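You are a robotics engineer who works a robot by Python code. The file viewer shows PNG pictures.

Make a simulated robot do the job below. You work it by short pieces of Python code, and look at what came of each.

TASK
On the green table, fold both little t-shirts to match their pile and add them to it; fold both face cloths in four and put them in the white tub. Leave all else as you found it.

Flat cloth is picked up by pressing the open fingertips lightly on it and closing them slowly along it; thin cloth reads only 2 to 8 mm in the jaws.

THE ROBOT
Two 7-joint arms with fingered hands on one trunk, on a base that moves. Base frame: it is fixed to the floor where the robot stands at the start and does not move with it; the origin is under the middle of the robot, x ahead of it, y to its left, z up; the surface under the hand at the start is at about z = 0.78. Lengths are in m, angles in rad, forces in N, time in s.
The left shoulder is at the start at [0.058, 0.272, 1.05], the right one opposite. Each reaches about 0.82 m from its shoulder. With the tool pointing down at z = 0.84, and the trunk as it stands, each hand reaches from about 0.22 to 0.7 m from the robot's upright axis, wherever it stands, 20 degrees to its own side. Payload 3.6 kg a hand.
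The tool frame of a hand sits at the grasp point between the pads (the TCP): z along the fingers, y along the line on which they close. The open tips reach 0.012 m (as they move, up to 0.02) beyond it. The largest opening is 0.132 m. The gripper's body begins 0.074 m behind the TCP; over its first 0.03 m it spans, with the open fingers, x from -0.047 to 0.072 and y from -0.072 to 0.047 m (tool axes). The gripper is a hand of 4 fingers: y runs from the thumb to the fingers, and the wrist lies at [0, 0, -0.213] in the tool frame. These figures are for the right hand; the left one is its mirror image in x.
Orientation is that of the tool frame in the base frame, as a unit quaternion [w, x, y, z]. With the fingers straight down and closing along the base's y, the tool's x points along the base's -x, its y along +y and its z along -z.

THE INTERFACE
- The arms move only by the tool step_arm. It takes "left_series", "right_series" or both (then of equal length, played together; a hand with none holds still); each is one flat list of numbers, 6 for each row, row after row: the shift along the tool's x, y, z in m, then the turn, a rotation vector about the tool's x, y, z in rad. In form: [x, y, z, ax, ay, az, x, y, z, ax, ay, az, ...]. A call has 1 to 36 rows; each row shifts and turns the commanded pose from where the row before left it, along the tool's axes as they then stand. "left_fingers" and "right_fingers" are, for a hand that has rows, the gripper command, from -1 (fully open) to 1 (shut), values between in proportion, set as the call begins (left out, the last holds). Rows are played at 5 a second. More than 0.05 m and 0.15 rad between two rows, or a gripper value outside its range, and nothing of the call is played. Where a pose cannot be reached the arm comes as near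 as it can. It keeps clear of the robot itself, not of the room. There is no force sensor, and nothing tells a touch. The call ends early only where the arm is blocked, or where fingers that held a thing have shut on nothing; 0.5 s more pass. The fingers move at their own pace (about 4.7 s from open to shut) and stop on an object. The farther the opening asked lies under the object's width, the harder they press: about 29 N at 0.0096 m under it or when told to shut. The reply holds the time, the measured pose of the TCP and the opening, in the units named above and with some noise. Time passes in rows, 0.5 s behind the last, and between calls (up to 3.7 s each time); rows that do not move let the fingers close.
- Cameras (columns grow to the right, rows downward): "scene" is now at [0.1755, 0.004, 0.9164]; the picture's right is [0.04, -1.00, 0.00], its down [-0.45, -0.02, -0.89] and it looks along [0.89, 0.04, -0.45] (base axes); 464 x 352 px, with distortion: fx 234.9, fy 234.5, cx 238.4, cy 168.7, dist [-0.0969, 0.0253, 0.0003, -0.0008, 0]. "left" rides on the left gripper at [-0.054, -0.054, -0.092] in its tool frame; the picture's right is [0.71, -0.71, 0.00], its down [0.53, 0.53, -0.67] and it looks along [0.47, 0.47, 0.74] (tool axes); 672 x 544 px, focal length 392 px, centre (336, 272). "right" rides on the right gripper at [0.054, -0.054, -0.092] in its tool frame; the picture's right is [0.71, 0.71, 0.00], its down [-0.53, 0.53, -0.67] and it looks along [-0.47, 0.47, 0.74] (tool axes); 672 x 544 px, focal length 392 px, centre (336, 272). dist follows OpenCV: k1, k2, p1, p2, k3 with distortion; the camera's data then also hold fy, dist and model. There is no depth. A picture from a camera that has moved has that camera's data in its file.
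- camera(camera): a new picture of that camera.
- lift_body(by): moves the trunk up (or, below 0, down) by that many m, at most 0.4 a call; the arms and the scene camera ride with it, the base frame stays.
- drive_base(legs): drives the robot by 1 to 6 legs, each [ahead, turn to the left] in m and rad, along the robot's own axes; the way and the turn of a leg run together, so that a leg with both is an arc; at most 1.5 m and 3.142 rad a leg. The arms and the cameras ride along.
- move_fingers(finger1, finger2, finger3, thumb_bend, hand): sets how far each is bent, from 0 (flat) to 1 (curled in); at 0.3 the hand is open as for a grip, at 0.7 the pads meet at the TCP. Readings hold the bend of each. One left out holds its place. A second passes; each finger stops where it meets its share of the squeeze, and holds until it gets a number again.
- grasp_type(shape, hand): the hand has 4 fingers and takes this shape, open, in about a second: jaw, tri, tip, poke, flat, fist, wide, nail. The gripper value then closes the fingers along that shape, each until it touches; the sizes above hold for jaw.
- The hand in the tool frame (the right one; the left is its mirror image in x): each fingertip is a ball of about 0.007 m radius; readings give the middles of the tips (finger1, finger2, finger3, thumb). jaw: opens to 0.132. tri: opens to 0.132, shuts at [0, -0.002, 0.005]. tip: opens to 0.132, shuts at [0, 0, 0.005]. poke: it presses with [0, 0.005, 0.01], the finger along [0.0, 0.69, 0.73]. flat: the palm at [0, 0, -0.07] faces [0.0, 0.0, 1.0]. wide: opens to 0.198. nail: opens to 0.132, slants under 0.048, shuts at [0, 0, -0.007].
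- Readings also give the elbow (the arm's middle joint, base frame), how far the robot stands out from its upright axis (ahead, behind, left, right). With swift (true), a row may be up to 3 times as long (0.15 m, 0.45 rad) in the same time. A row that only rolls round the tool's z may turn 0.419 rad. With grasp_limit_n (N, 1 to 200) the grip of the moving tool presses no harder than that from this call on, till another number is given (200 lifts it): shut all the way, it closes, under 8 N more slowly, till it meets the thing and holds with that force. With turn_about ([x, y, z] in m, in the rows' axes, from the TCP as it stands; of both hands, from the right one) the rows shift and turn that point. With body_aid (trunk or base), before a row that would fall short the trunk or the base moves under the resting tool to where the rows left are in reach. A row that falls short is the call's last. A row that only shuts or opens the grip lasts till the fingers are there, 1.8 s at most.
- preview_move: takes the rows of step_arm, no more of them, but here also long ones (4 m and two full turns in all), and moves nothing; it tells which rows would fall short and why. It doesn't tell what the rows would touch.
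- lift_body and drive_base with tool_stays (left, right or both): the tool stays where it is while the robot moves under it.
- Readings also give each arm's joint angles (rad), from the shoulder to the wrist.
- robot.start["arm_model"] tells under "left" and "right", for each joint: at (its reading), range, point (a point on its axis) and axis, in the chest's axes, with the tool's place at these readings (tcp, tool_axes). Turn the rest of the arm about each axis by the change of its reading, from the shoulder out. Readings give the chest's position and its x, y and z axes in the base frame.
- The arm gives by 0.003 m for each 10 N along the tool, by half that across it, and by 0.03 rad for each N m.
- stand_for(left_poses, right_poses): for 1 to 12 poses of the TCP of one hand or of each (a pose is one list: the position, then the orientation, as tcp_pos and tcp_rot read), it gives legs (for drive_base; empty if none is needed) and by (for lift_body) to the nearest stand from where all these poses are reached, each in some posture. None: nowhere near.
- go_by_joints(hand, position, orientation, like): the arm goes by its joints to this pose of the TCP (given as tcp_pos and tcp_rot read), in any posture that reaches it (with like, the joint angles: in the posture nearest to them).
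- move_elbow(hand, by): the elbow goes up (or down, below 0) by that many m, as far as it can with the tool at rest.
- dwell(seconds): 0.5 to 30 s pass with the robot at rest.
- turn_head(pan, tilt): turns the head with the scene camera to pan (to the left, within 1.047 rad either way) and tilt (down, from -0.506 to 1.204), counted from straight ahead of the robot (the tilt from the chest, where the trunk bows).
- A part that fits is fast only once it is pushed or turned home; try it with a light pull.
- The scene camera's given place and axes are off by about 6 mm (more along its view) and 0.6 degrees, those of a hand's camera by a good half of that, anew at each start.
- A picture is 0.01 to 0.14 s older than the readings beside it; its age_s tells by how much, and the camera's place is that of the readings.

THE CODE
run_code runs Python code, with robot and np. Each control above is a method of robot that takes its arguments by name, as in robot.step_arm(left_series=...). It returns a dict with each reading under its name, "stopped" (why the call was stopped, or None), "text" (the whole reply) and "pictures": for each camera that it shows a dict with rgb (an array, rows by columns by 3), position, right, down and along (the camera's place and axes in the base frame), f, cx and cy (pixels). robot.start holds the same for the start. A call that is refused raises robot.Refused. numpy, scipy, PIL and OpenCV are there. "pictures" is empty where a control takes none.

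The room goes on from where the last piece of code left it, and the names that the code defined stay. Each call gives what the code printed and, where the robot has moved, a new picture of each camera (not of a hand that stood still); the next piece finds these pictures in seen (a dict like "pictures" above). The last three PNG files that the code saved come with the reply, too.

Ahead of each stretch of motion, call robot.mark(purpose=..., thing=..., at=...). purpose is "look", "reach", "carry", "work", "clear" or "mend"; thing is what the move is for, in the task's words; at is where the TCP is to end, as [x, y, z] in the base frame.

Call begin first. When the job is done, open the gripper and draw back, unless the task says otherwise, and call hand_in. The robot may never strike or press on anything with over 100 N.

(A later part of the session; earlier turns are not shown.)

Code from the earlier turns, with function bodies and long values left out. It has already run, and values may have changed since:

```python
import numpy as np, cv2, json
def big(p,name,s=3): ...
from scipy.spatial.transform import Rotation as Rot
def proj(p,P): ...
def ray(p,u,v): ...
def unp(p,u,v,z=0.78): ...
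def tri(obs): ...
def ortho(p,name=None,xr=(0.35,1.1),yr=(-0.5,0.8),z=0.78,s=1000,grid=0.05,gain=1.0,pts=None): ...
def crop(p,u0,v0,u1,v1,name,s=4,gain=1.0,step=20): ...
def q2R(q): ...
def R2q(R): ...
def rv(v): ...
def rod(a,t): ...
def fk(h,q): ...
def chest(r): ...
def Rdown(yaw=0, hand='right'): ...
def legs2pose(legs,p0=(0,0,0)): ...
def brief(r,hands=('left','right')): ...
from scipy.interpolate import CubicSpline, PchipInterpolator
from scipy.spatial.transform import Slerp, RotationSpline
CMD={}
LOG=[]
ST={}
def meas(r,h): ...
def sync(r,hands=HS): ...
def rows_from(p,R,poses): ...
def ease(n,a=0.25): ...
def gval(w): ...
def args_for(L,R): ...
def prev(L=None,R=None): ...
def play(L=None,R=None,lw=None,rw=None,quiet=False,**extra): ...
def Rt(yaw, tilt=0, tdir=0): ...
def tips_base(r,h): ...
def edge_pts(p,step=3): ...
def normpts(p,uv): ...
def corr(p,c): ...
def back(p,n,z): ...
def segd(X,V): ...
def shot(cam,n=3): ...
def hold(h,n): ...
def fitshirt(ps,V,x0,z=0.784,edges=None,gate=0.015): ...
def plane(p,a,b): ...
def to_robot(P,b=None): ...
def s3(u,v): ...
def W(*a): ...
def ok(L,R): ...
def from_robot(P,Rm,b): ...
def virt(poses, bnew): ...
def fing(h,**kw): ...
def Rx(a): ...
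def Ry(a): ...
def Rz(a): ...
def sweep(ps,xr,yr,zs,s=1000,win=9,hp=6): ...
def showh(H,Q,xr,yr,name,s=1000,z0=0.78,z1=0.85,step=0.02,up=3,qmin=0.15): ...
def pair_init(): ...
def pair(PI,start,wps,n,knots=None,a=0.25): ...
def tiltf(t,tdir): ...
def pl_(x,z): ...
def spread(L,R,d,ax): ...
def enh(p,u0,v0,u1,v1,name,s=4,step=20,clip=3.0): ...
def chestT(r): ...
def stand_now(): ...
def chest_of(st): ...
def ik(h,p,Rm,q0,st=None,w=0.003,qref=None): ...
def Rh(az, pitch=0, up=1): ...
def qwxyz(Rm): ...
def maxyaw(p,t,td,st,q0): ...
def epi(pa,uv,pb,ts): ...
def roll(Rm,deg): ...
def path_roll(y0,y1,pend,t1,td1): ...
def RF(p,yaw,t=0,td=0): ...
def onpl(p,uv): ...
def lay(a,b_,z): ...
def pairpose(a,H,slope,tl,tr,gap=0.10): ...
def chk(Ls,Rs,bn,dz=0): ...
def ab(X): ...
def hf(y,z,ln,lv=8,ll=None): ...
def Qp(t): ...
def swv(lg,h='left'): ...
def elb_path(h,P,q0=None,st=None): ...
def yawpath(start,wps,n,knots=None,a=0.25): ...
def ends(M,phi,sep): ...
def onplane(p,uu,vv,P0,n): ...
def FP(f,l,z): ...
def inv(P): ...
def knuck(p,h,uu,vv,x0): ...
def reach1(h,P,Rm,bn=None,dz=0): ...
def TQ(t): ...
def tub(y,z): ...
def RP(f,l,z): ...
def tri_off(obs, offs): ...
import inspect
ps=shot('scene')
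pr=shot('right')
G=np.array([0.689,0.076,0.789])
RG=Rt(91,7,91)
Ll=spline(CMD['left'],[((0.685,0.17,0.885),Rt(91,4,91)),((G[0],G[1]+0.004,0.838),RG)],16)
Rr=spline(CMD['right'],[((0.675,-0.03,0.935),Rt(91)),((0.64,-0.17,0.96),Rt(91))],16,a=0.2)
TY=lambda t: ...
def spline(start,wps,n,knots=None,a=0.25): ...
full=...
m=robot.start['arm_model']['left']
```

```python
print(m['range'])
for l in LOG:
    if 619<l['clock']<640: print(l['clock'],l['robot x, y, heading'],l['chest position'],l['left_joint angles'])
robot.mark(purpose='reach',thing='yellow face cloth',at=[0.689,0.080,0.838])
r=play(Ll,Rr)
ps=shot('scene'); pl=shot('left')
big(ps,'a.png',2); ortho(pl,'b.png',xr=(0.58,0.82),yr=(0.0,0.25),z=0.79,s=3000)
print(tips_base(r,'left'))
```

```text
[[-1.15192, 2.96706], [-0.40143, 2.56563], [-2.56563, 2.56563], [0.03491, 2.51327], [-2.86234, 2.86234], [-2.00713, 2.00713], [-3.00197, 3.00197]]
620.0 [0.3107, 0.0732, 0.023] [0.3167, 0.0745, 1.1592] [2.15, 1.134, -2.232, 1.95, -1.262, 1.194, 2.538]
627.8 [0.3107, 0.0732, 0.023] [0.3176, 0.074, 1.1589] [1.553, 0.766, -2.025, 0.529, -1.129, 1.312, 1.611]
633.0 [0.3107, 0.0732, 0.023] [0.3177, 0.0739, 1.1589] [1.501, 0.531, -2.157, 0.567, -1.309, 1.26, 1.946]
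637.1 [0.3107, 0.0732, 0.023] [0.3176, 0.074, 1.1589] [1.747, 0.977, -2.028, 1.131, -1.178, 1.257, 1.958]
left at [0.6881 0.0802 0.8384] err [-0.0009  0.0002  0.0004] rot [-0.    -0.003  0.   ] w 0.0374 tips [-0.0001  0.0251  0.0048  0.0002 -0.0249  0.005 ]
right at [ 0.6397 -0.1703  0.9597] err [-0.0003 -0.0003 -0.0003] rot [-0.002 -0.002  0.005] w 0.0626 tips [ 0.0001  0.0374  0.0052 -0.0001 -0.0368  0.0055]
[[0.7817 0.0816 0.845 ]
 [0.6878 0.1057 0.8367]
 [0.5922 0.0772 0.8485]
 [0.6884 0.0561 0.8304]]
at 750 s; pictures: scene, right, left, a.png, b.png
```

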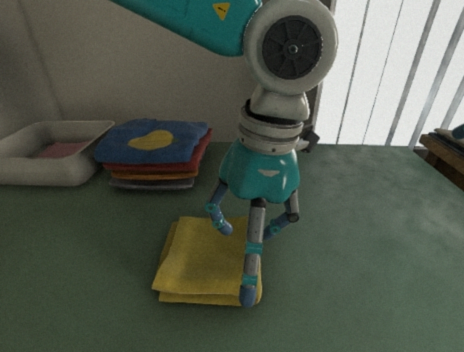

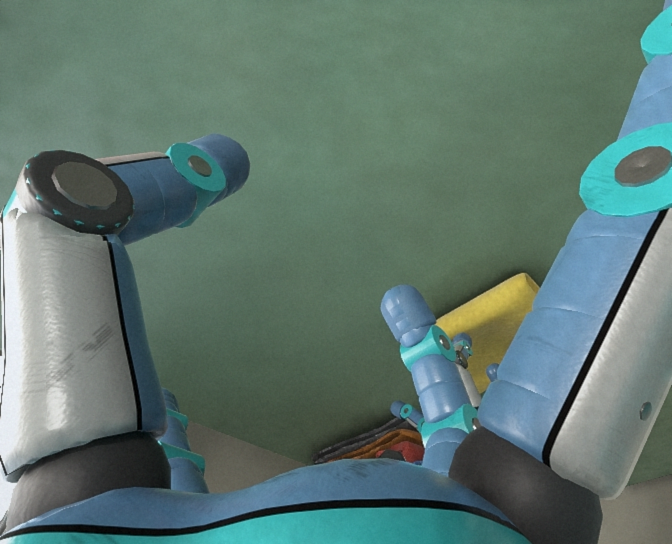

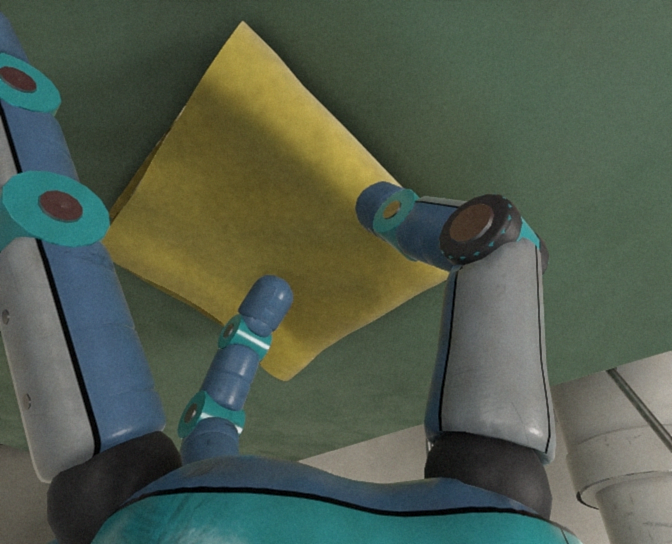

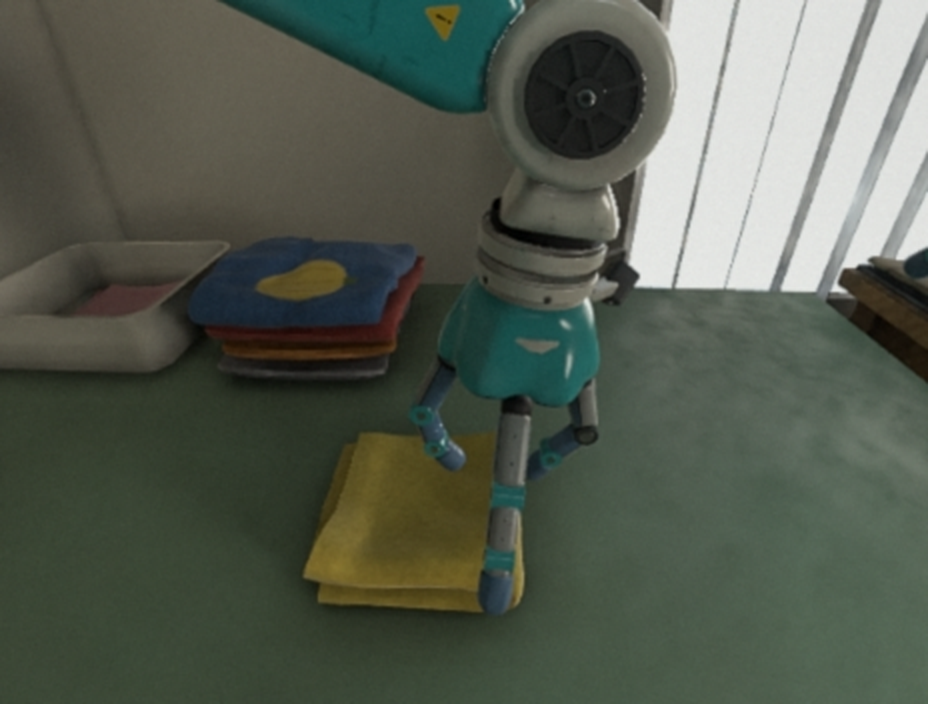

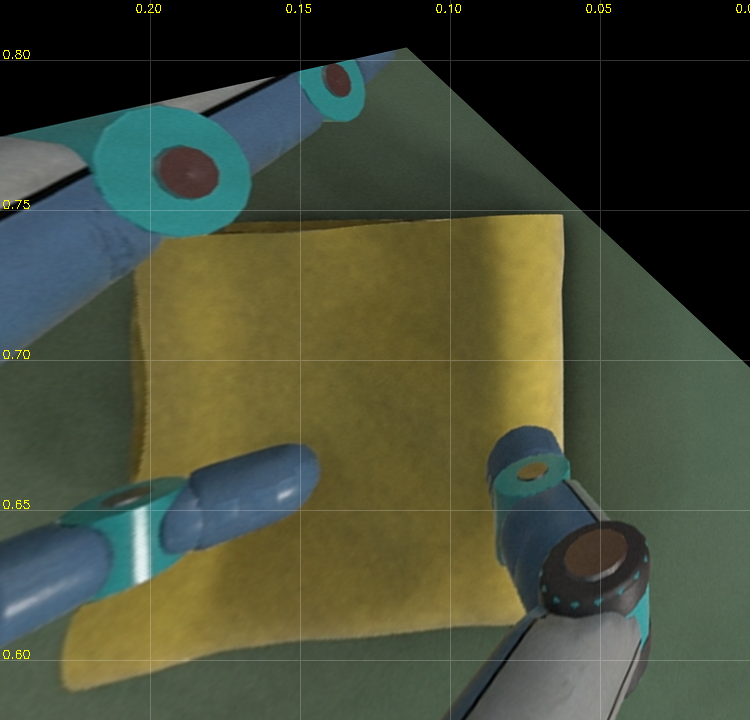

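```python
G=np.array([0.686,0.074,0.789])
robot.mark(purpose='reach',thing='yellow face cloth',at=G.tolist())
Ll=spline(CMD['left'],[((0.6865,0.0745,0.812),RG),(G,RG)],6)
r=play(Ll,None)
print(tips_base(r,'left'))
pl=shot('left'); ps=shot('scene'); crop(ps,140,180,320,330,'a.png',s=5,gain=1.3)
```

```text
left at [0.6861 0.0736 0.7943] err [ 0.0001 -0.0004  0.0053] rot [ 0.008 -0.007  0.   ] w 0.0408 tips [-0.0008  0.0266  0.004   0.0002 -0.0249  0.005 ]
[[0.7796 0.0749 0.8013]
 [0.6864 0.1005 0.7938]
 [0.5902 0.0706 0.804 ]
 [0.6864 0.0496 0.7861]]
at 752 s; pictures: scene, left, a.png
```

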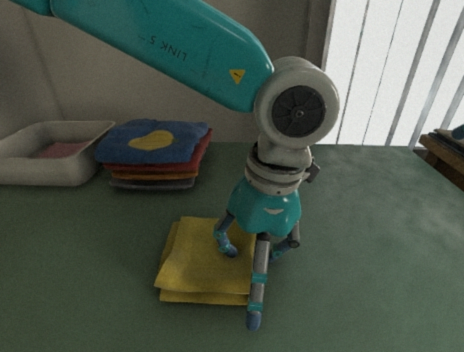

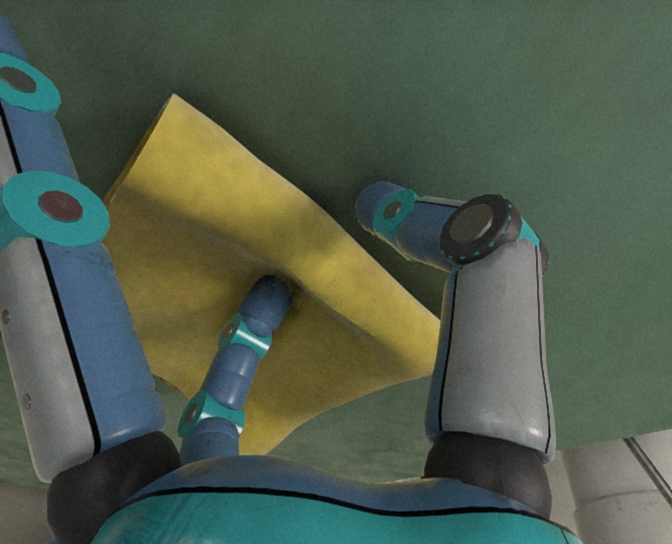

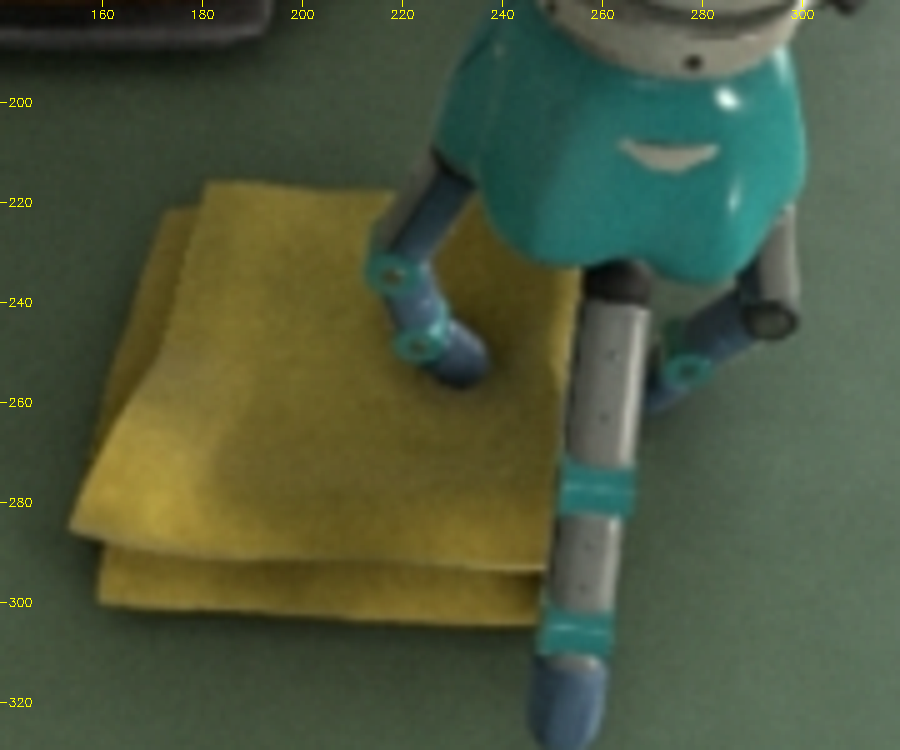

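```python
robot.mark(purpose='carry',thing='yellow face cloth',at=[0.686,0.112,0.868])
r=fing('left',finger1=0,finger3=0,finger2=0.75,thumb_bend=0.76)
Ll=spline(CMD['left'],[((0.686,0.080,0.82),RG),((0.686,0.112,0.868),RG)],7)
r=play(Ll,None)
pl=shot('left'); ps=shot('scene'); crop(ps,120,130,320,330,'a.png',s=4,gain=1.3)
```

```text
left w 0.0843 bend [0.0, 0.6, 0.0, 0.72] tips [[-0.0981, 0.0006, -0.0111], [-0.0005, 0.0223, 0.0074], [0.0986, 0.0001, -0.0109], [-0.0001, -0.0015, 0.002]] at [0.6861, 0.0749, 0.7968] None
left at [0.6857 0.1121 0.8686] err [-0.0003  0.0001  0.0006] rot [-0.002 -0.003  0.   ] w 0.0857 tips [ 0.      0.0149  0.008  -0.0003 -0.0047  0.0032]
at 756 s; pictures: scene, left, a.png
```

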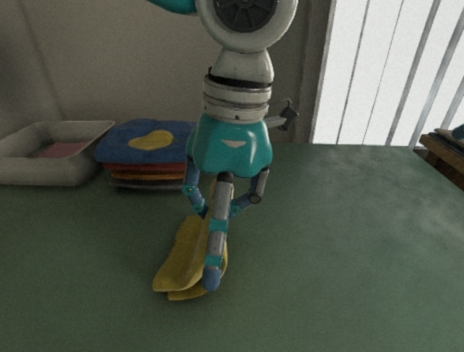

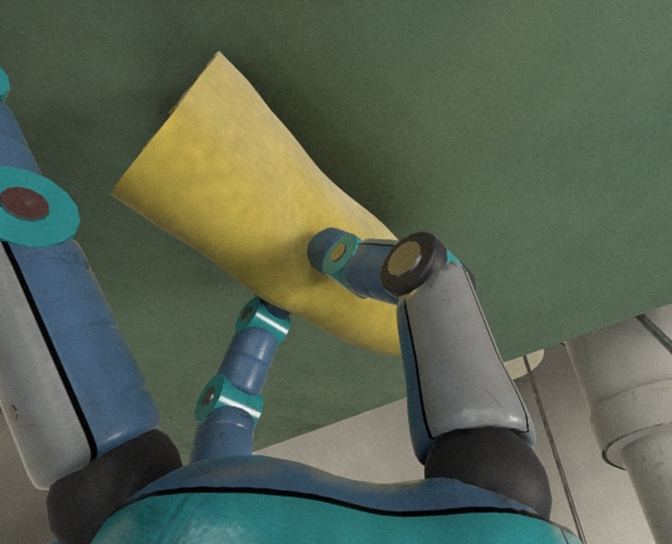

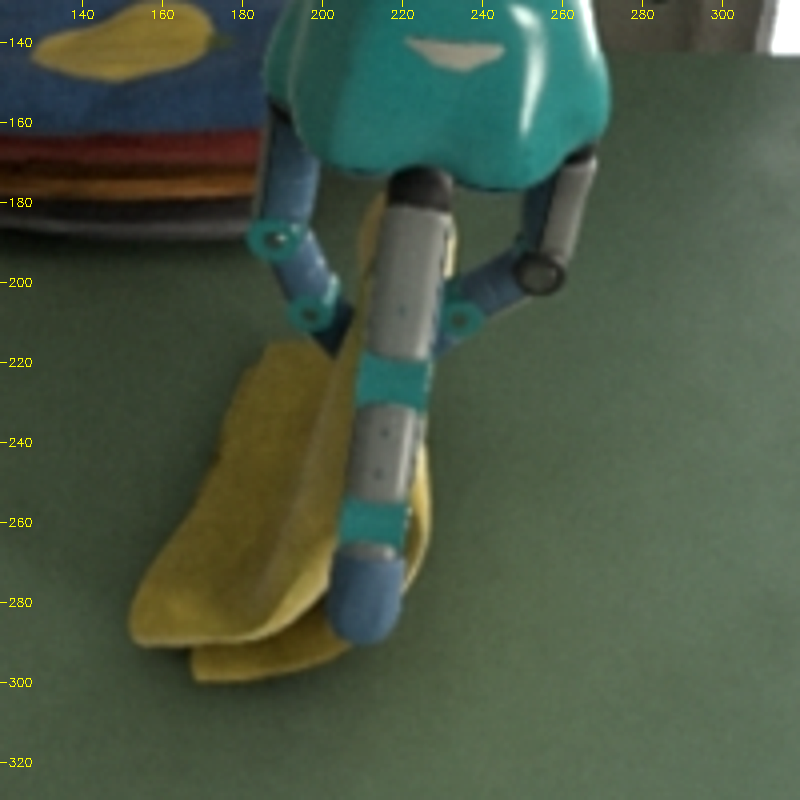

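```python
tb=lambda y,z: tub(y,z)-np.array([0.003,0,0])
wp1=[((0.688,0.16,0.945),Rt(91,8,91)),((0.698,0.26,0.995),Rt(92,10,92)),((0.75,0.43,1.01),TY(12)),((0.835,0.53,1.008),TY(14)),(tb(0.572,0.992),TY(15))]
L1=spline(CMD['left'],wp1,28)
print(ok(L1,None))
wp2=[(tb(0.583,0.937),TY(16)),(tb(0.604,0.928),TY(27)),(tb(0.596,0.908),TY(28)),(tb(0.558,0.884),TY(28)),(tb(0.522,0.865),TY(28))]
L2=spline(L1[-1],wp2,20)
print(ok(L1[1::2]+L2[::1],None))
for (E,q,e),(p,_) in list(zip(elb_path('left',L1+L2),L1+L2))[::3]: print(p.round(3),E.round(3),q.round(2),round(e,4))
# camera height/place along the laying path
for p,Rm in L2[::3]+[L2[-1]]:
    print(p.round(3),'cam',(p+Rm@np.array([-0.054,-0.054,-0.092])).round(3),'side',(p+Rm@np.array([0.099,0,-0.011])).round(3),(p+Rm@np.array([-0.099,0,-0.011])).round(3))
```

```text
(True, 'every row is in reach')
(True, 'every row is in reach')
[0.686 0.113 0.87 ] [0.655 0.348 1.203] [ 1.63  0.38 -1.71  1.68 -1.53  1.25  0.01] 0.0
[0.686 0.126 0.9  ] [0.653 0.364 1.224] [ 1.67  0.45 -1.68  1.74 -1.49  1.29  0.  ] 0.0
[0.688 0.167 0.951] [0.642 0.405 1.259] [ 1.74  0.62 -1.64  1.86 -1.42  1.35 -0.04] 0.0
[0.696 0.244 0.991] [0.613 0.472 1.286] [ 1.77  0.86 -1.64  1.97 -1.37  1.41 -0.16] 0.0
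[0.712 0.327 1.004] [0.577 0.53  1.291] [ 1.76  1.08 -1.67  1.99 -1.39  1.45 -0.36] 0.0
[0.741 0.41  1.01 ] [0.545 0.566 1.288] [ 1.72  1.23 -1.7   1.88 -1.42  1.47 -0.61] 0.0
[0.785 0.483 1.01 ] [0.541 0.573 1.278] [ 1.68  1.25 -1.72  1.63 -1.45  1.47 -0.88] 0.0
[0.847 0.539 1.007] [0.571 0.55  1.26 ] [ 1.63  1.12 -1.72  1.21 -1.44  1.47 -1.17] 0.0
[0.896 0.565 0.997] [0.61  0.505 1.23 ] [ 1.56  0.92 -1.71  0.75 -1.43  1.47 -1.42] 0.0
[0.913 0.572 0.992] [0.631 0.469 1.208] [ 1.53  0.77 -1.7   0.44 -1.41  1.49 -1.57] 0.0
[0.913 0.573 0.975] [0.631 0.469 1.2  ] [ 1.51  0.76 -1.7   0.44 -1.42  1.46 -1.57] 0.0
[0.913 0.581 0.941] [0.635 0.461 1.176] [ 1.44  0.71 -1.7   0.36 -1.42  1.41 -1.6 ] 0.0
[0.912 0.601 0.931] [0.636 0.457 1.167] [ 1.43  0.69 -1.78  0.37 -1.5   1.37 -1.54] 0.0
[0.912 0.592 0.903] [0.638 0.446 1.151] [ 1.4   0.64 -1.81  0.38 -1.54  1.33 -1.47] 0.0
[0.914 0.554 0.881] [0.641 0.435 1.145] [ 1.39  0.6  -1.82  0.44 -1.56  1.33 -1.35] 0.0
[0.916 0.527 0.867] [0.643 0.421 1.137] [ 1.38  0.55 -1.83  0.44 -1.56  1.33 -1.3 ] 0.0
[0.913 0.572 0.99 ] cam [0.971 0.499 1.065] side [0.815 0.564 1.001] [1.012 0.574 1.001]
[0.913 0.575 0.964] cam [0.971 0.501 1.038] side [0.814 0.566 0.974] [1.012 0.577 0.974]
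[0.913 0.585 0.935] cam [0.971 0.509 1.007] side [0.814 0.577 0.946] [1.012 0.587 0.946]
[0.912 0.604 0.927] cam [0.97  0.517 0.984] side [0.813 0.594 0.937] [1.011 0.604 0.937]
[0.913 0.58  0.895] cam [0.972 0.492 0.951] side [0.814 0.57  0.905] [1.012 0.58  0.905]
[0.915 0.542 0.875] cam [0.974 0.454 0.931] side [0.816 0.532 0.885] [1.014 0.542 0.885]
[0.916 0.523 0.866] cam [0.975 0.435 0.921] side [0.817 0.513 0.875] [1.015 0.523 0.875]
[0.916 0.522 0.865] cam [0.975 0.434 0.921] side [0.817 0.512 0.875] [1.015 0.522 0.875]
at 756 s; pictures: scene
```

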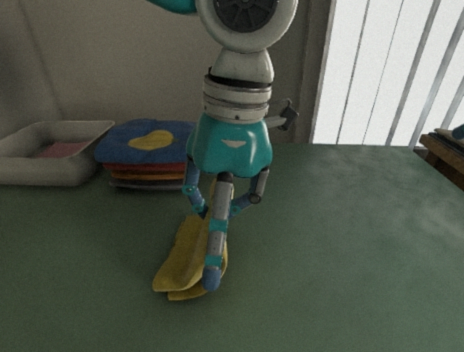

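```python
robot.mark(purpose='carry',thing='yellow face cloth',at=tb(0.522,0.865).round(3).tolist())
r=play(L1,None); brief(r,('left',))
pl=shot('left'); ps=shot('scene'); crop(ps,0,20,200,200,'a.png',s=5,gain=1.4); big(pl,'b.png',1)
```

```text
left at [0.9125 0.5722 0.9928] err [-0.0008  0.0002  0.0008] rot [0.001 0.001 0.   ] w 0.0857 tips [ 0.      0.0149  0.008  -0.0002 -0.0023  0.0034]
t 762.2 stopped None base [0.3091, 0.0706, 0.021] chest [0.3137, 0.0719, 1.1675] out [0.72, 0.26, 0.53, 0.56]
  left [0.9125, 0.5722, 0.9928] [-0.004, -0.026, 0.991, 0.131] w 0.0857 bend [0.0, 0.63, 0.0, 0.68] q [1.571, 0.85, -1.698, 0.588, -1.426, 1.484, -1.501] elb [0.6268, 0.4879, 1.2181]
at 762 s; pictures: scene, left, a.png, b.png
```

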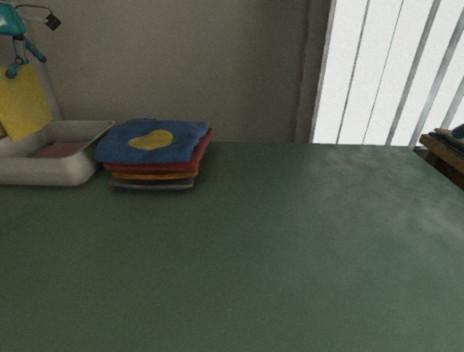

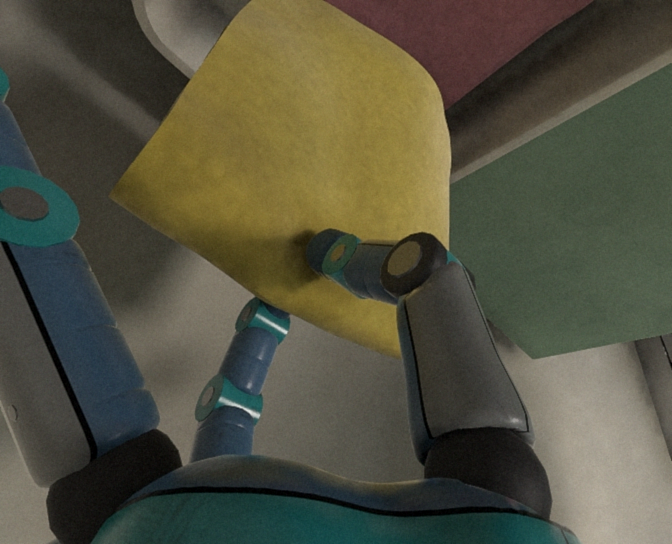

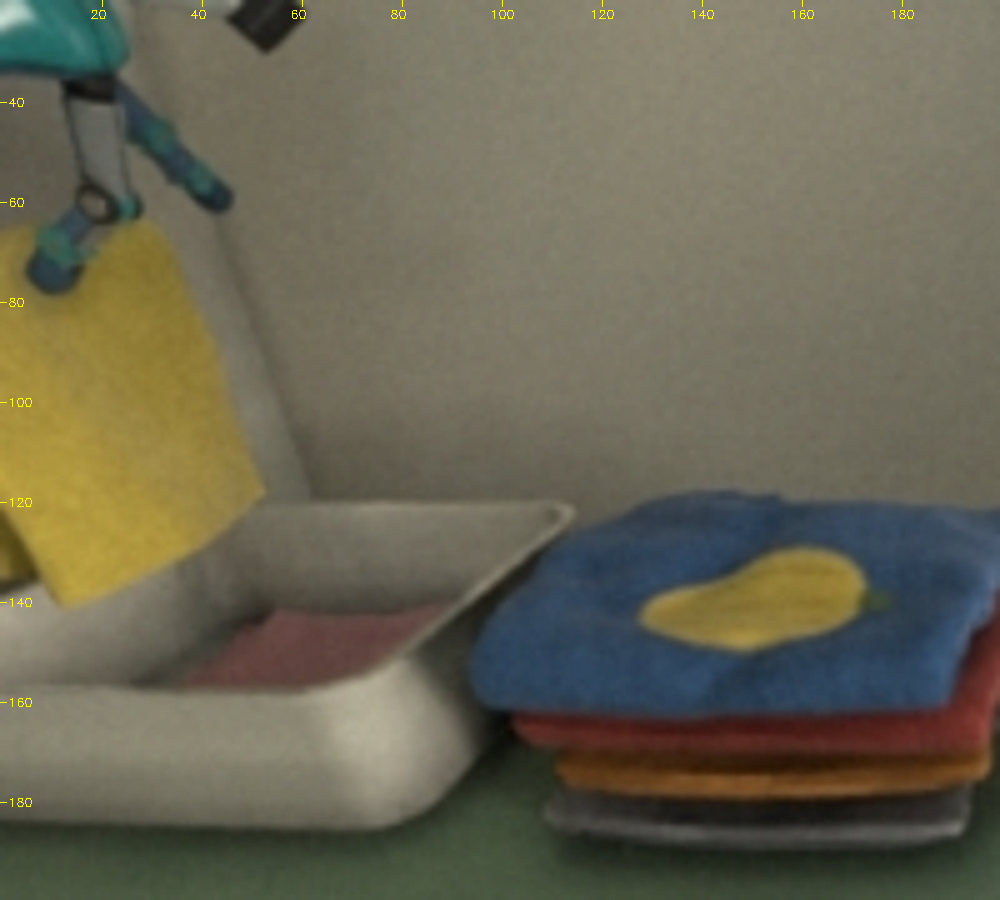

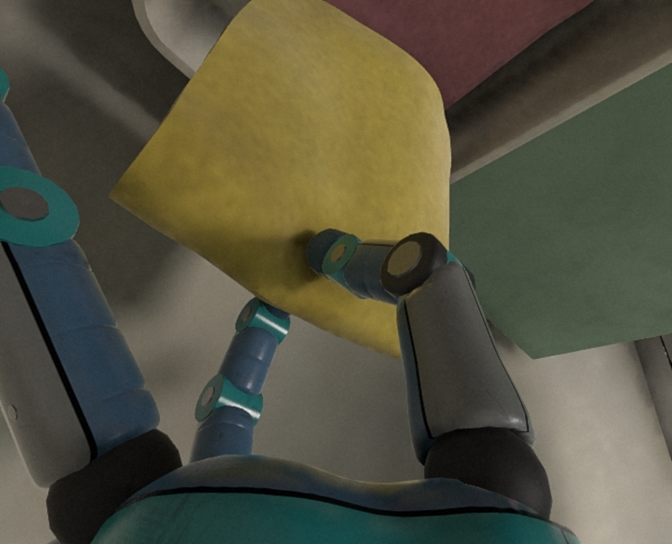

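```python
robot.mark(purpose='look',thing='white tub',at=[0.913,0.572,0.992])
r=robot.turn_head(pan=0.55,tilt=0.42); ST['r']=r
ps=shot('scene'); pl=shot('left'); big(ps,'a.png',2)
print(proj(ps,np.array([[0.913,0.572,0.992],[0.85,0.572,0.87],[0.98,0.572,0.87]])), ps['position'])
```

```text
[[183.4324  98.0928]
 [169.6692 149.6278]
 [202.5181 137.1938]] [0.4658 0.1247 1.077 ]
at 764 s; pictures: scene, a.png
```

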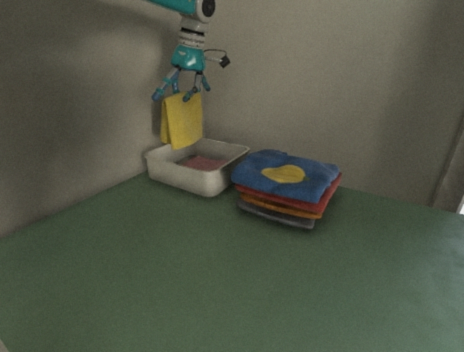

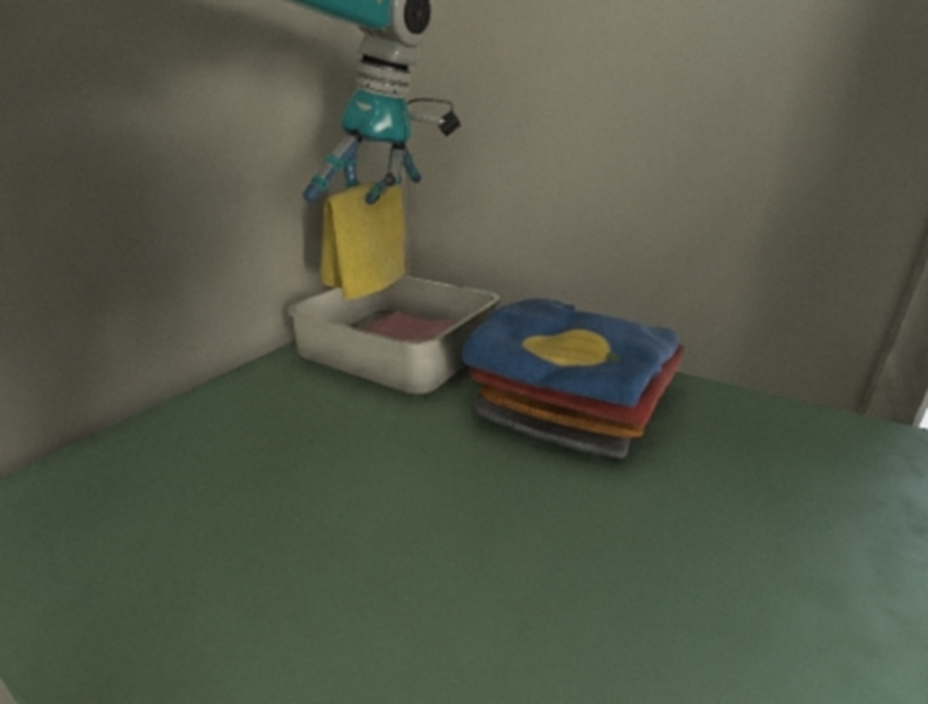

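```python
ps=shot('scene',6)
crop(ps,135,70,265,200,'a.png',s=7,gain=1.4,step=10)
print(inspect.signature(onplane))
def onx(p,u,v,x):
    d=ray(p,u,v); return p['position']+d*(x-p['position'][0])/d[0]
for uv,x in [((173.5,149),0.848),((162,142),0.848),((202,137),0.98),((164,99),0.848),((200,92),0.98)]:
    print(uv,onx(ps,*uv,x).round(3))
for uv in [(437,85),(445,110),(425,70),(112,196),(400,357)]:
    print(uv,tri([(ps,173.5,149),(pl,*uv)]))
```

```text
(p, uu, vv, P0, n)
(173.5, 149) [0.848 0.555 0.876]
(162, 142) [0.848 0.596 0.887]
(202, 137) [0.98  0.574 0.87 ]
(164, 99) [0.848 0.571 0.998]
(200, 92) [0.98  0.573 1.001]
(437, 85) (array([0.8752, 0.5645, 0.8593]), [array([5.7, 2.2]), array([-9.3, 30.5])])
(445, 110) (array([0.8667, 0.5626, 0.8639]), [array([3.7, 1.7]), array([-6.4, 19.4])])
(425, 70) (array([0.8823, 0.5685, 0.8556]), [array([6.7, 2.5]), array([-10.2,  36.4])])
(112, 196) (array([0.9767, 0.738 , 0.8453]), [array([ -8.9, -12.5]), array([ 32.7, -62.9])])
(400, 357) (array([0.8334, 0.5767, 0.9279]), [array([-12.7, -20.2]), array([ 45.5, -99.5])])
at 764 s; pictures: a.png
```

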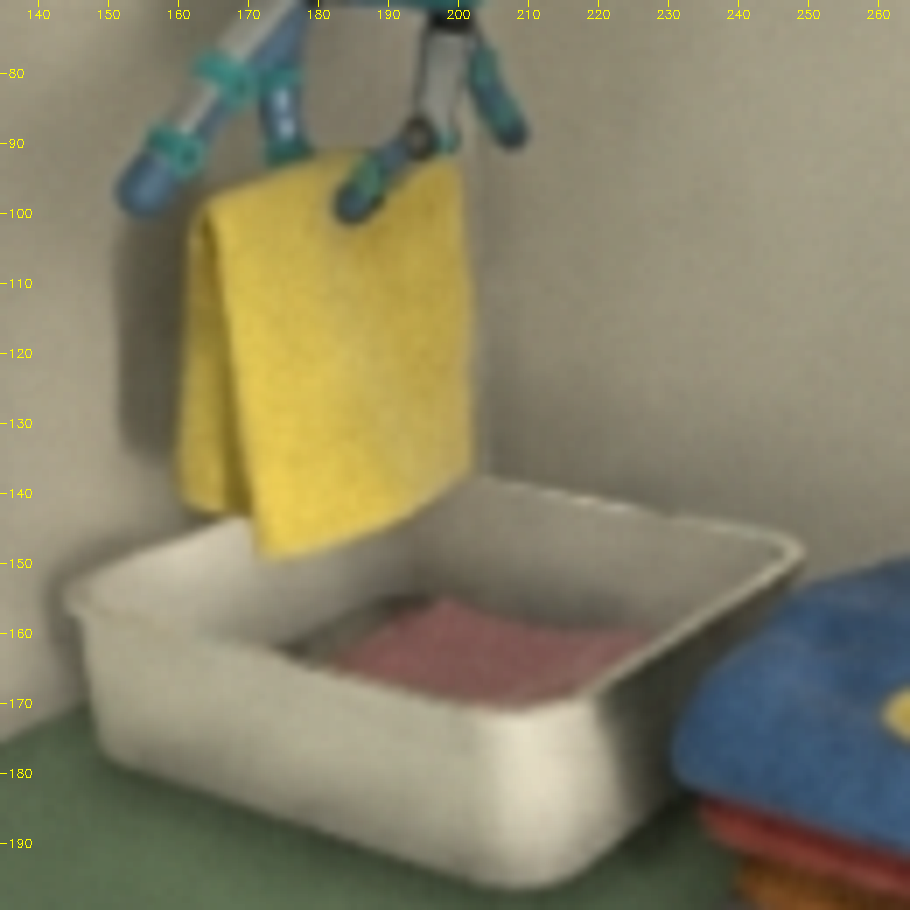

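```python
robot.mark(purpose='carry',thing='yellow face cloth',at=tb(0.522,0.862).round(3).tolist())
L2=spline(CMD['left'],[(tb(0.580,0.955),TY(19)),(tb(0.600,0.924),TY(30))],10)
print(ok(L2,None))
r=play(L2,None); brief(r,('left',))
ps=shot('scene',6); pl=shot('left')
crop(ps,135,70,265,200,'a.png',s=7,gain=1.4,step=10)
```

```text
(True, 'every row is in reach')
left at [0.9111 0.6004 0.9245] err [-0.0008  0.0004  0.0005] rot [ 0.    -0.001 -0.001] w 0.0857 tips [ 0.      0.0166  0.0078 -0.0005 -0.0031  0.0017]
t 766.0 stopped None base [0.3091, 0.0706, 0.021] chest [0.3135, 0.0721, 1.1675] out [0.72, 0.26, 0.55, 0.56]
  left [0.9111, 0.6004, 0.9245] [-0.006, -0.025, 0.966, 0.259] w 0.0857 bend [0.0, 0.63, 0.0, 0.71] q [1.473, 0.763, -1.826, 0.599, -1.6, 1.36, -1.361] elb [0.6349, 0.4751, 1.179]
at 766 s; pictures: scene, left, a.png
```

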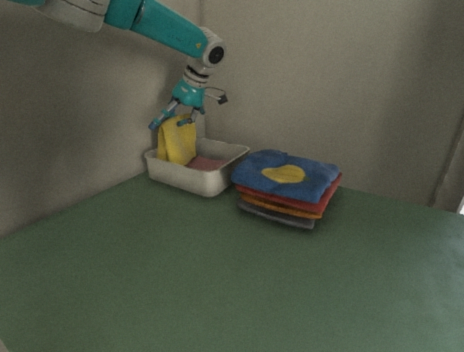

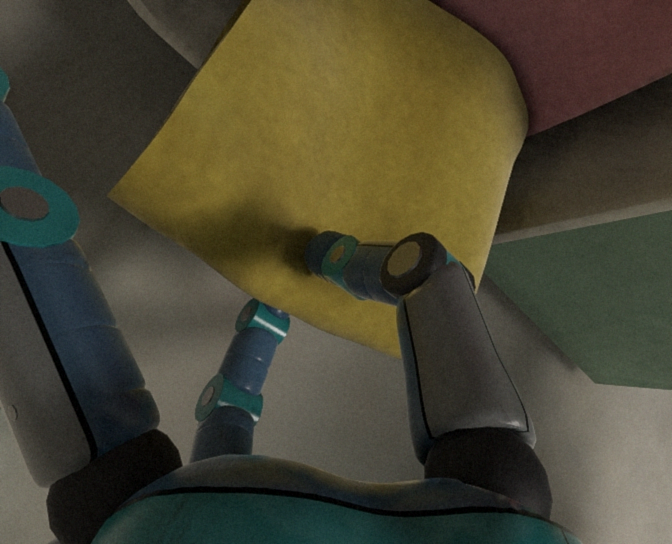

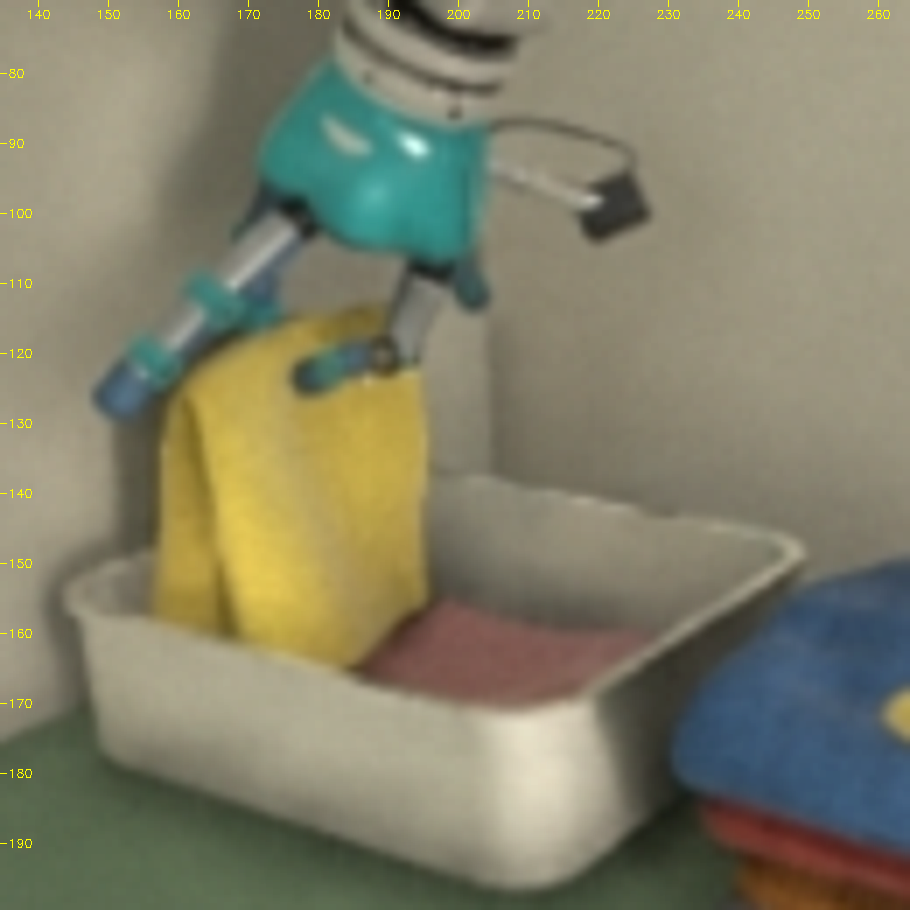

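```python
for uv,x in [((195.5,156),0.98),((168,160),0.85),((157,157),0.85),((185,165),0.92)]:
    print(uv,onx(ps,*uv,x).round(3))
for uv in [(527,135),(515,65),(490,35),(432,0),(670,75),(495,240)]:
    print(uv,[unp(pl,*uv,z).round(3) for z in (0.797,0.81,0.83)])
enh(pl,300,0,672,300,'b.png',s=2)
```

```text
(195.5, 156) [0.98  0.605 0.802]
(168, 160) [0.85  0.583 0.839]
(157, 157) [0.85  0.627 0.837]
(185, 165) [0.92  0.594 0.796]
(527, 135) [array([0.839, 0.586, 0.797]), array([0.849, 0.58 , 0.81 ]), array([0.864, 0.571, 0.83 ])]
(515, 65) [array([0.878, 0.575, 0.797]), array([0.885, 0.57 , 0.81 ]), array([0.895, 0.562, 0.83 ])]
(490, 35) [array([0.896, 0.578, 0.797]), array([0.901, 0.573, 0.81 ]), array([0.91 , 0.564, 0.83 ])]
(432, 0) [array([0.922, 0.591, 0.797]), array([0.925, 0.585, 0.81 ]), array([0.931, 0.575, 0.83 ])]
(670, 75) [array([0.844, 0.528, 0.797]), array([0.853, 0.526, 0.81 ]), array([0.867, 0.523, 0.83 ])]
(495, 240) [array([0.76 , 0.642, 0.797]), array([0.775, 0.632, 0.81 ]), array([0.799, 0.617, 0.83 ])]
at 766 s; pictures: b.png
```

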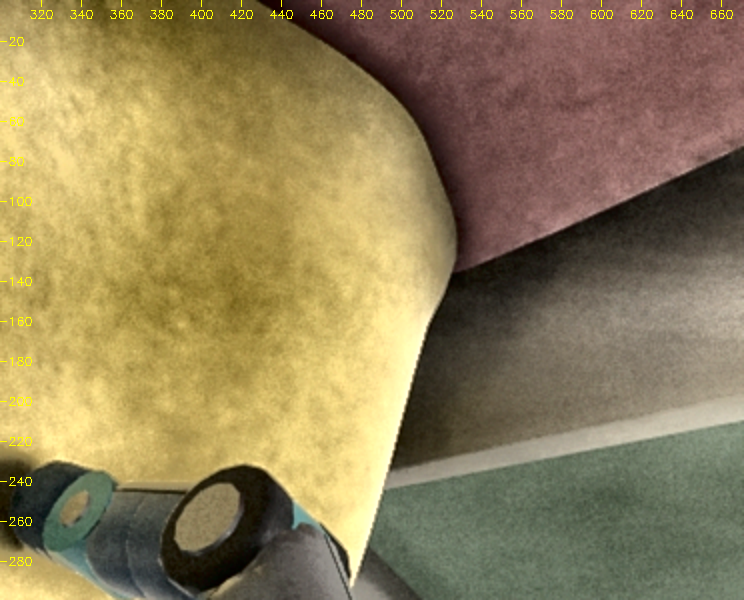

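```python
L3=spline(CMD['left'],[(tb(0.612,0.925),TY(31)),(tb(0.610,0.917),TY(31)),(tb(0.575,0.908),TY(31)),(tb(0.543,0.887),TY(30)),(tb(0.515,0.862),TY(29))],17,a=0.15)
print(ok(L3,None))
p,Rm=L3[-1]; print('cam',(p+Rm@np.array([-0.054,-0.054,-0.092])).round(3))
r=play(L3,None); brief(r,('left',))
ps=shot('scene',6); pl=shot('left')
crop(ps,135,70,265,200,'a.png',s=7,gain=1.4,step=10)
```

```text
(True, 'every row is in reach')
cam [0.975 0.426 0.916]
left at [0.9164 0.5154 0.8627] err [0.0001 0.0004 0.0007] rot [-0.003  0.001 -0.002] w 0.0857 tips [ 0.      0.0166  0.0078 -0.0005 -0.0031  0.0017]
t 770.0 stopped None base [0.3091, 0.0706, 0.021] chest [0.3137, 0.0718, 1.1675] out [0.73, 0.26, 0.46, 0.56]
  left [0.9164, 0.5154, 0.8627] [-0.007, -0.024, 0.968, 0.249] w 0.0857 bend [0.0, 0.63, 0.0, 0.71] q [1.415, 0.592, -1.817, 0.574, -1.606, 1.344, -1.206] elb [0.6469, 0.432, 1.144]
at 770 s; pictures: scene, left, a.png
```

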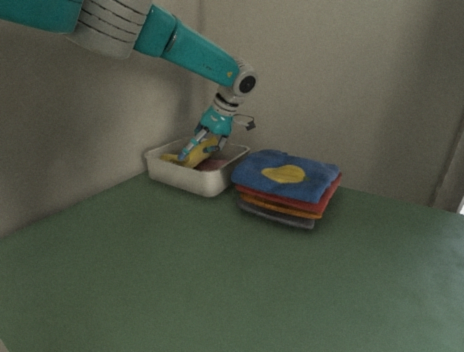

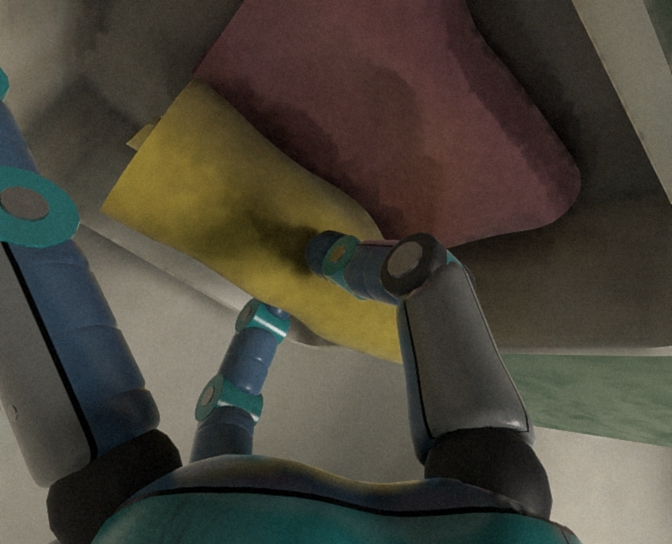

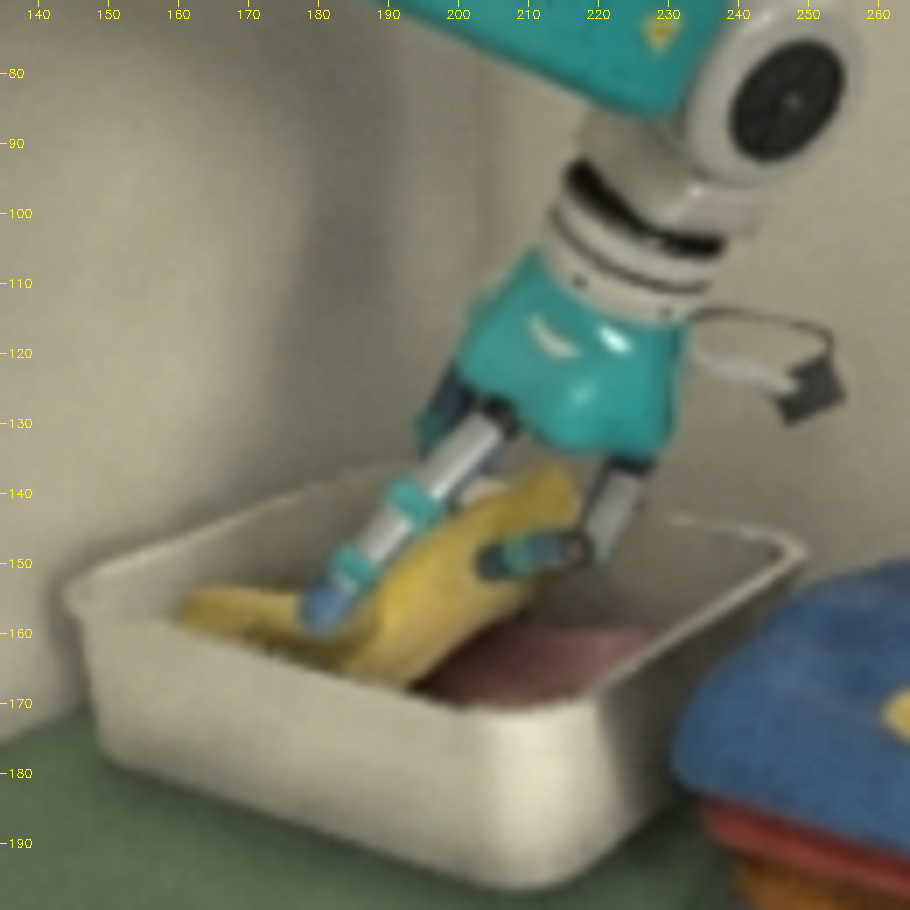

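```python
robot.mark(purpose='clear',thing='yellow face cloth',at=[0.905,0.49,0.965])
L4=hold('left',4)+spline(CMD['left'],[((0.916,0.496,0.885),TY(26)),((0.912,0.488,0.925),TY(16)),((0.905,0.49,0.965),TY(6))],11)
print(ok(L4,None))
r=play(L4,None,lw=0.035); brief(r,('left',))
ps=shot('scene',6); pl=shot('left')
crop(ps,135,70,265,200,'a.png',s=7,gain=1.4,step=10)
ortho(pl,'b.png',xr=(0.78,1.06),yr=(0.38,0.70),z=0.81,s=2500,gain=1.4)
```

```text
(True, 'every row is in reach')
left at [0.9049 0.4902 0.9654] err [-0.0001  0.0002  0.0004] rot [ 0.003 -0.003 -0.002] w 0.0354 tips [ 0.0001  0.0238  0.0045  0.0003 -0.024   0.0049]
t 774.3 stopped None base [0.3091, 0.0706, 0.021] chest [0.3136, 0.0718, 1.1675] out [0.71, 0.26, 0.49, 0.56]
  left [0.9049, 0.4902, 0.9654] [0.0, -0.025, 0.998, 0.054] w 0.0354 bend [0.04, 0.59, 0.05, 0.6] q [1.541, 0.895, -1.613, 0.86, -1.37, 1.44, -1.288] elb [0.62, 0.5019, 1.2161]
at 774 s; pictures: scene, left, a.png, b.png
```

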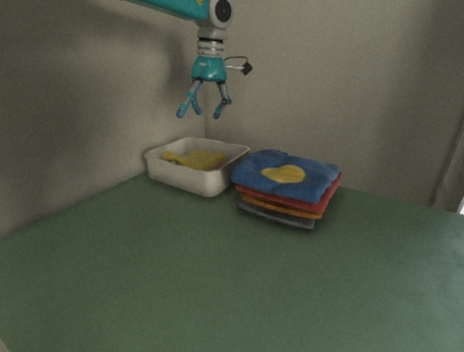

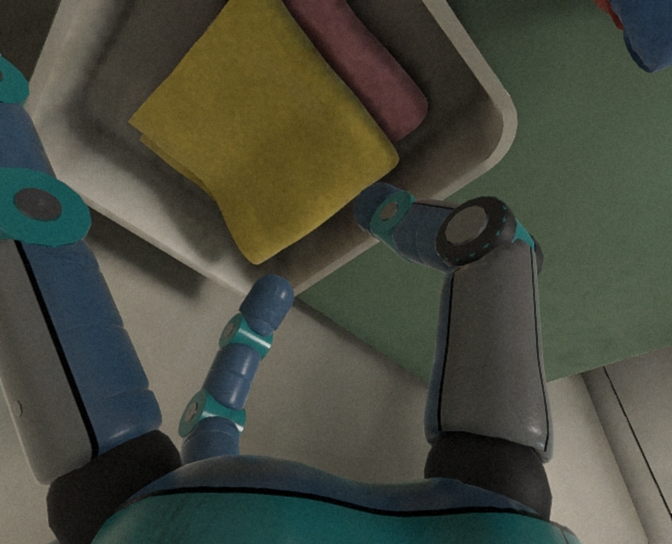

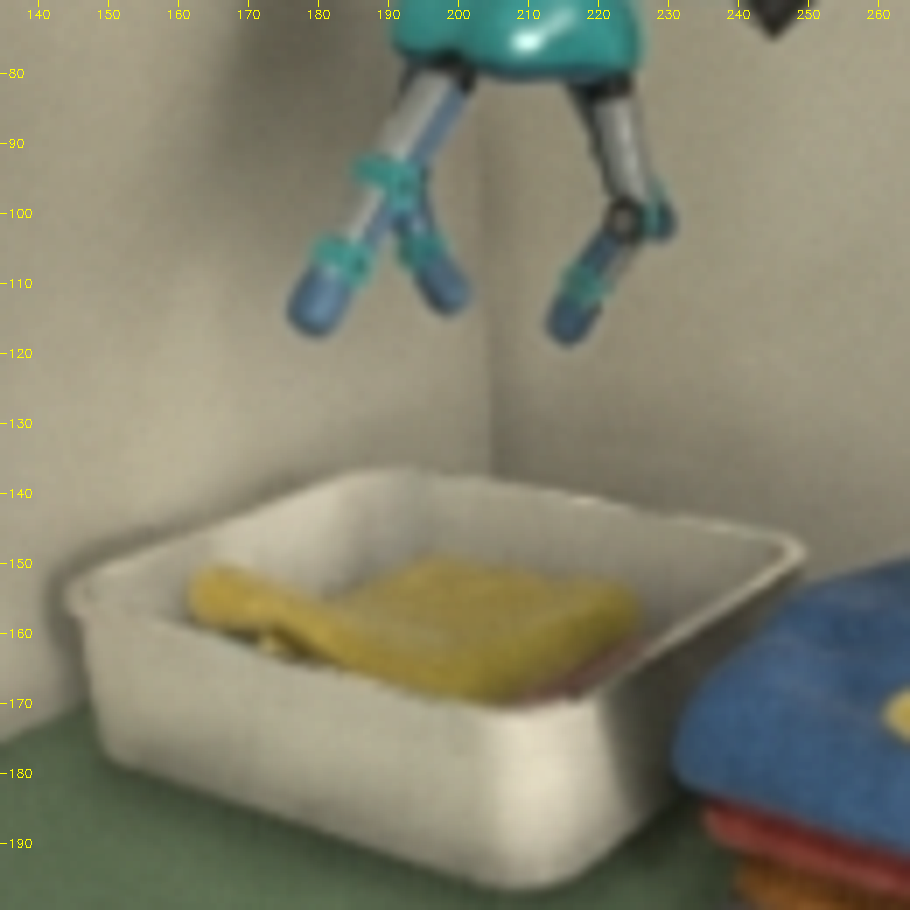

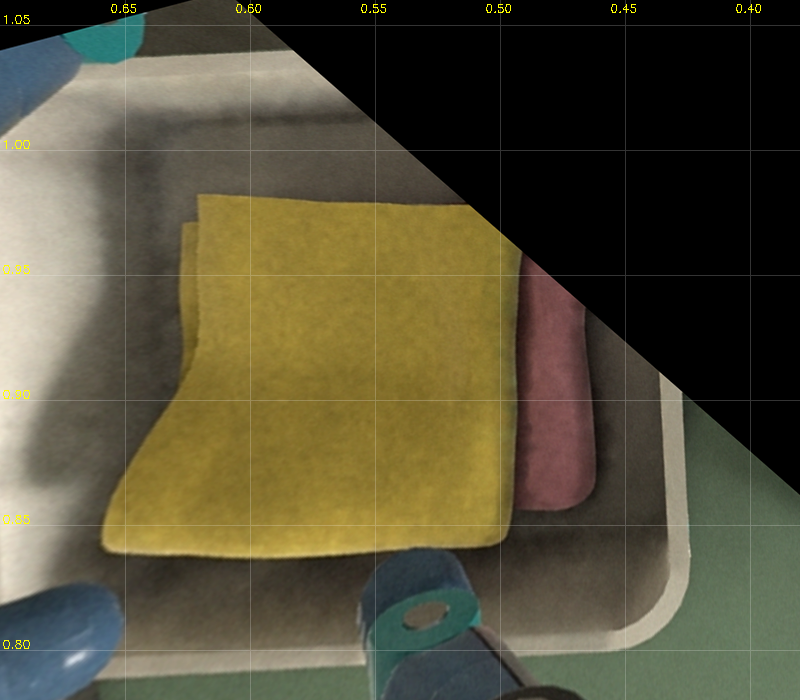

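```python
ps=shot('scene',10); pl=shot('left',6)
enh(pl,100,0,450,300,'a.png',s=3)
enh(ps,150,135,240,180,'b.png',s=11,step=5,clip=2)
for a,b in [((162,154),(255,263)),((163,151.5),(250,262)),((196.5,149.5),(129,122))]:
    print(tri([(ps,*a),(pl,*b)]))
```

```text
(array([0.8611, 0.6203, 0.8457]), [array([-0.5, -0.5]), array([ 0.8, -2.5])])
(array([0.8658, 0.6193, 0.8508]), [array([-0.2, -0.2]), array([ 0.3, -0.9])])
(array([0.9815, 0.6039, 0.826 ]), [array([-0.8, -0.5]), array([ 1.1, -5. ])])
at 774 s; pictures: a.png, b.png
```

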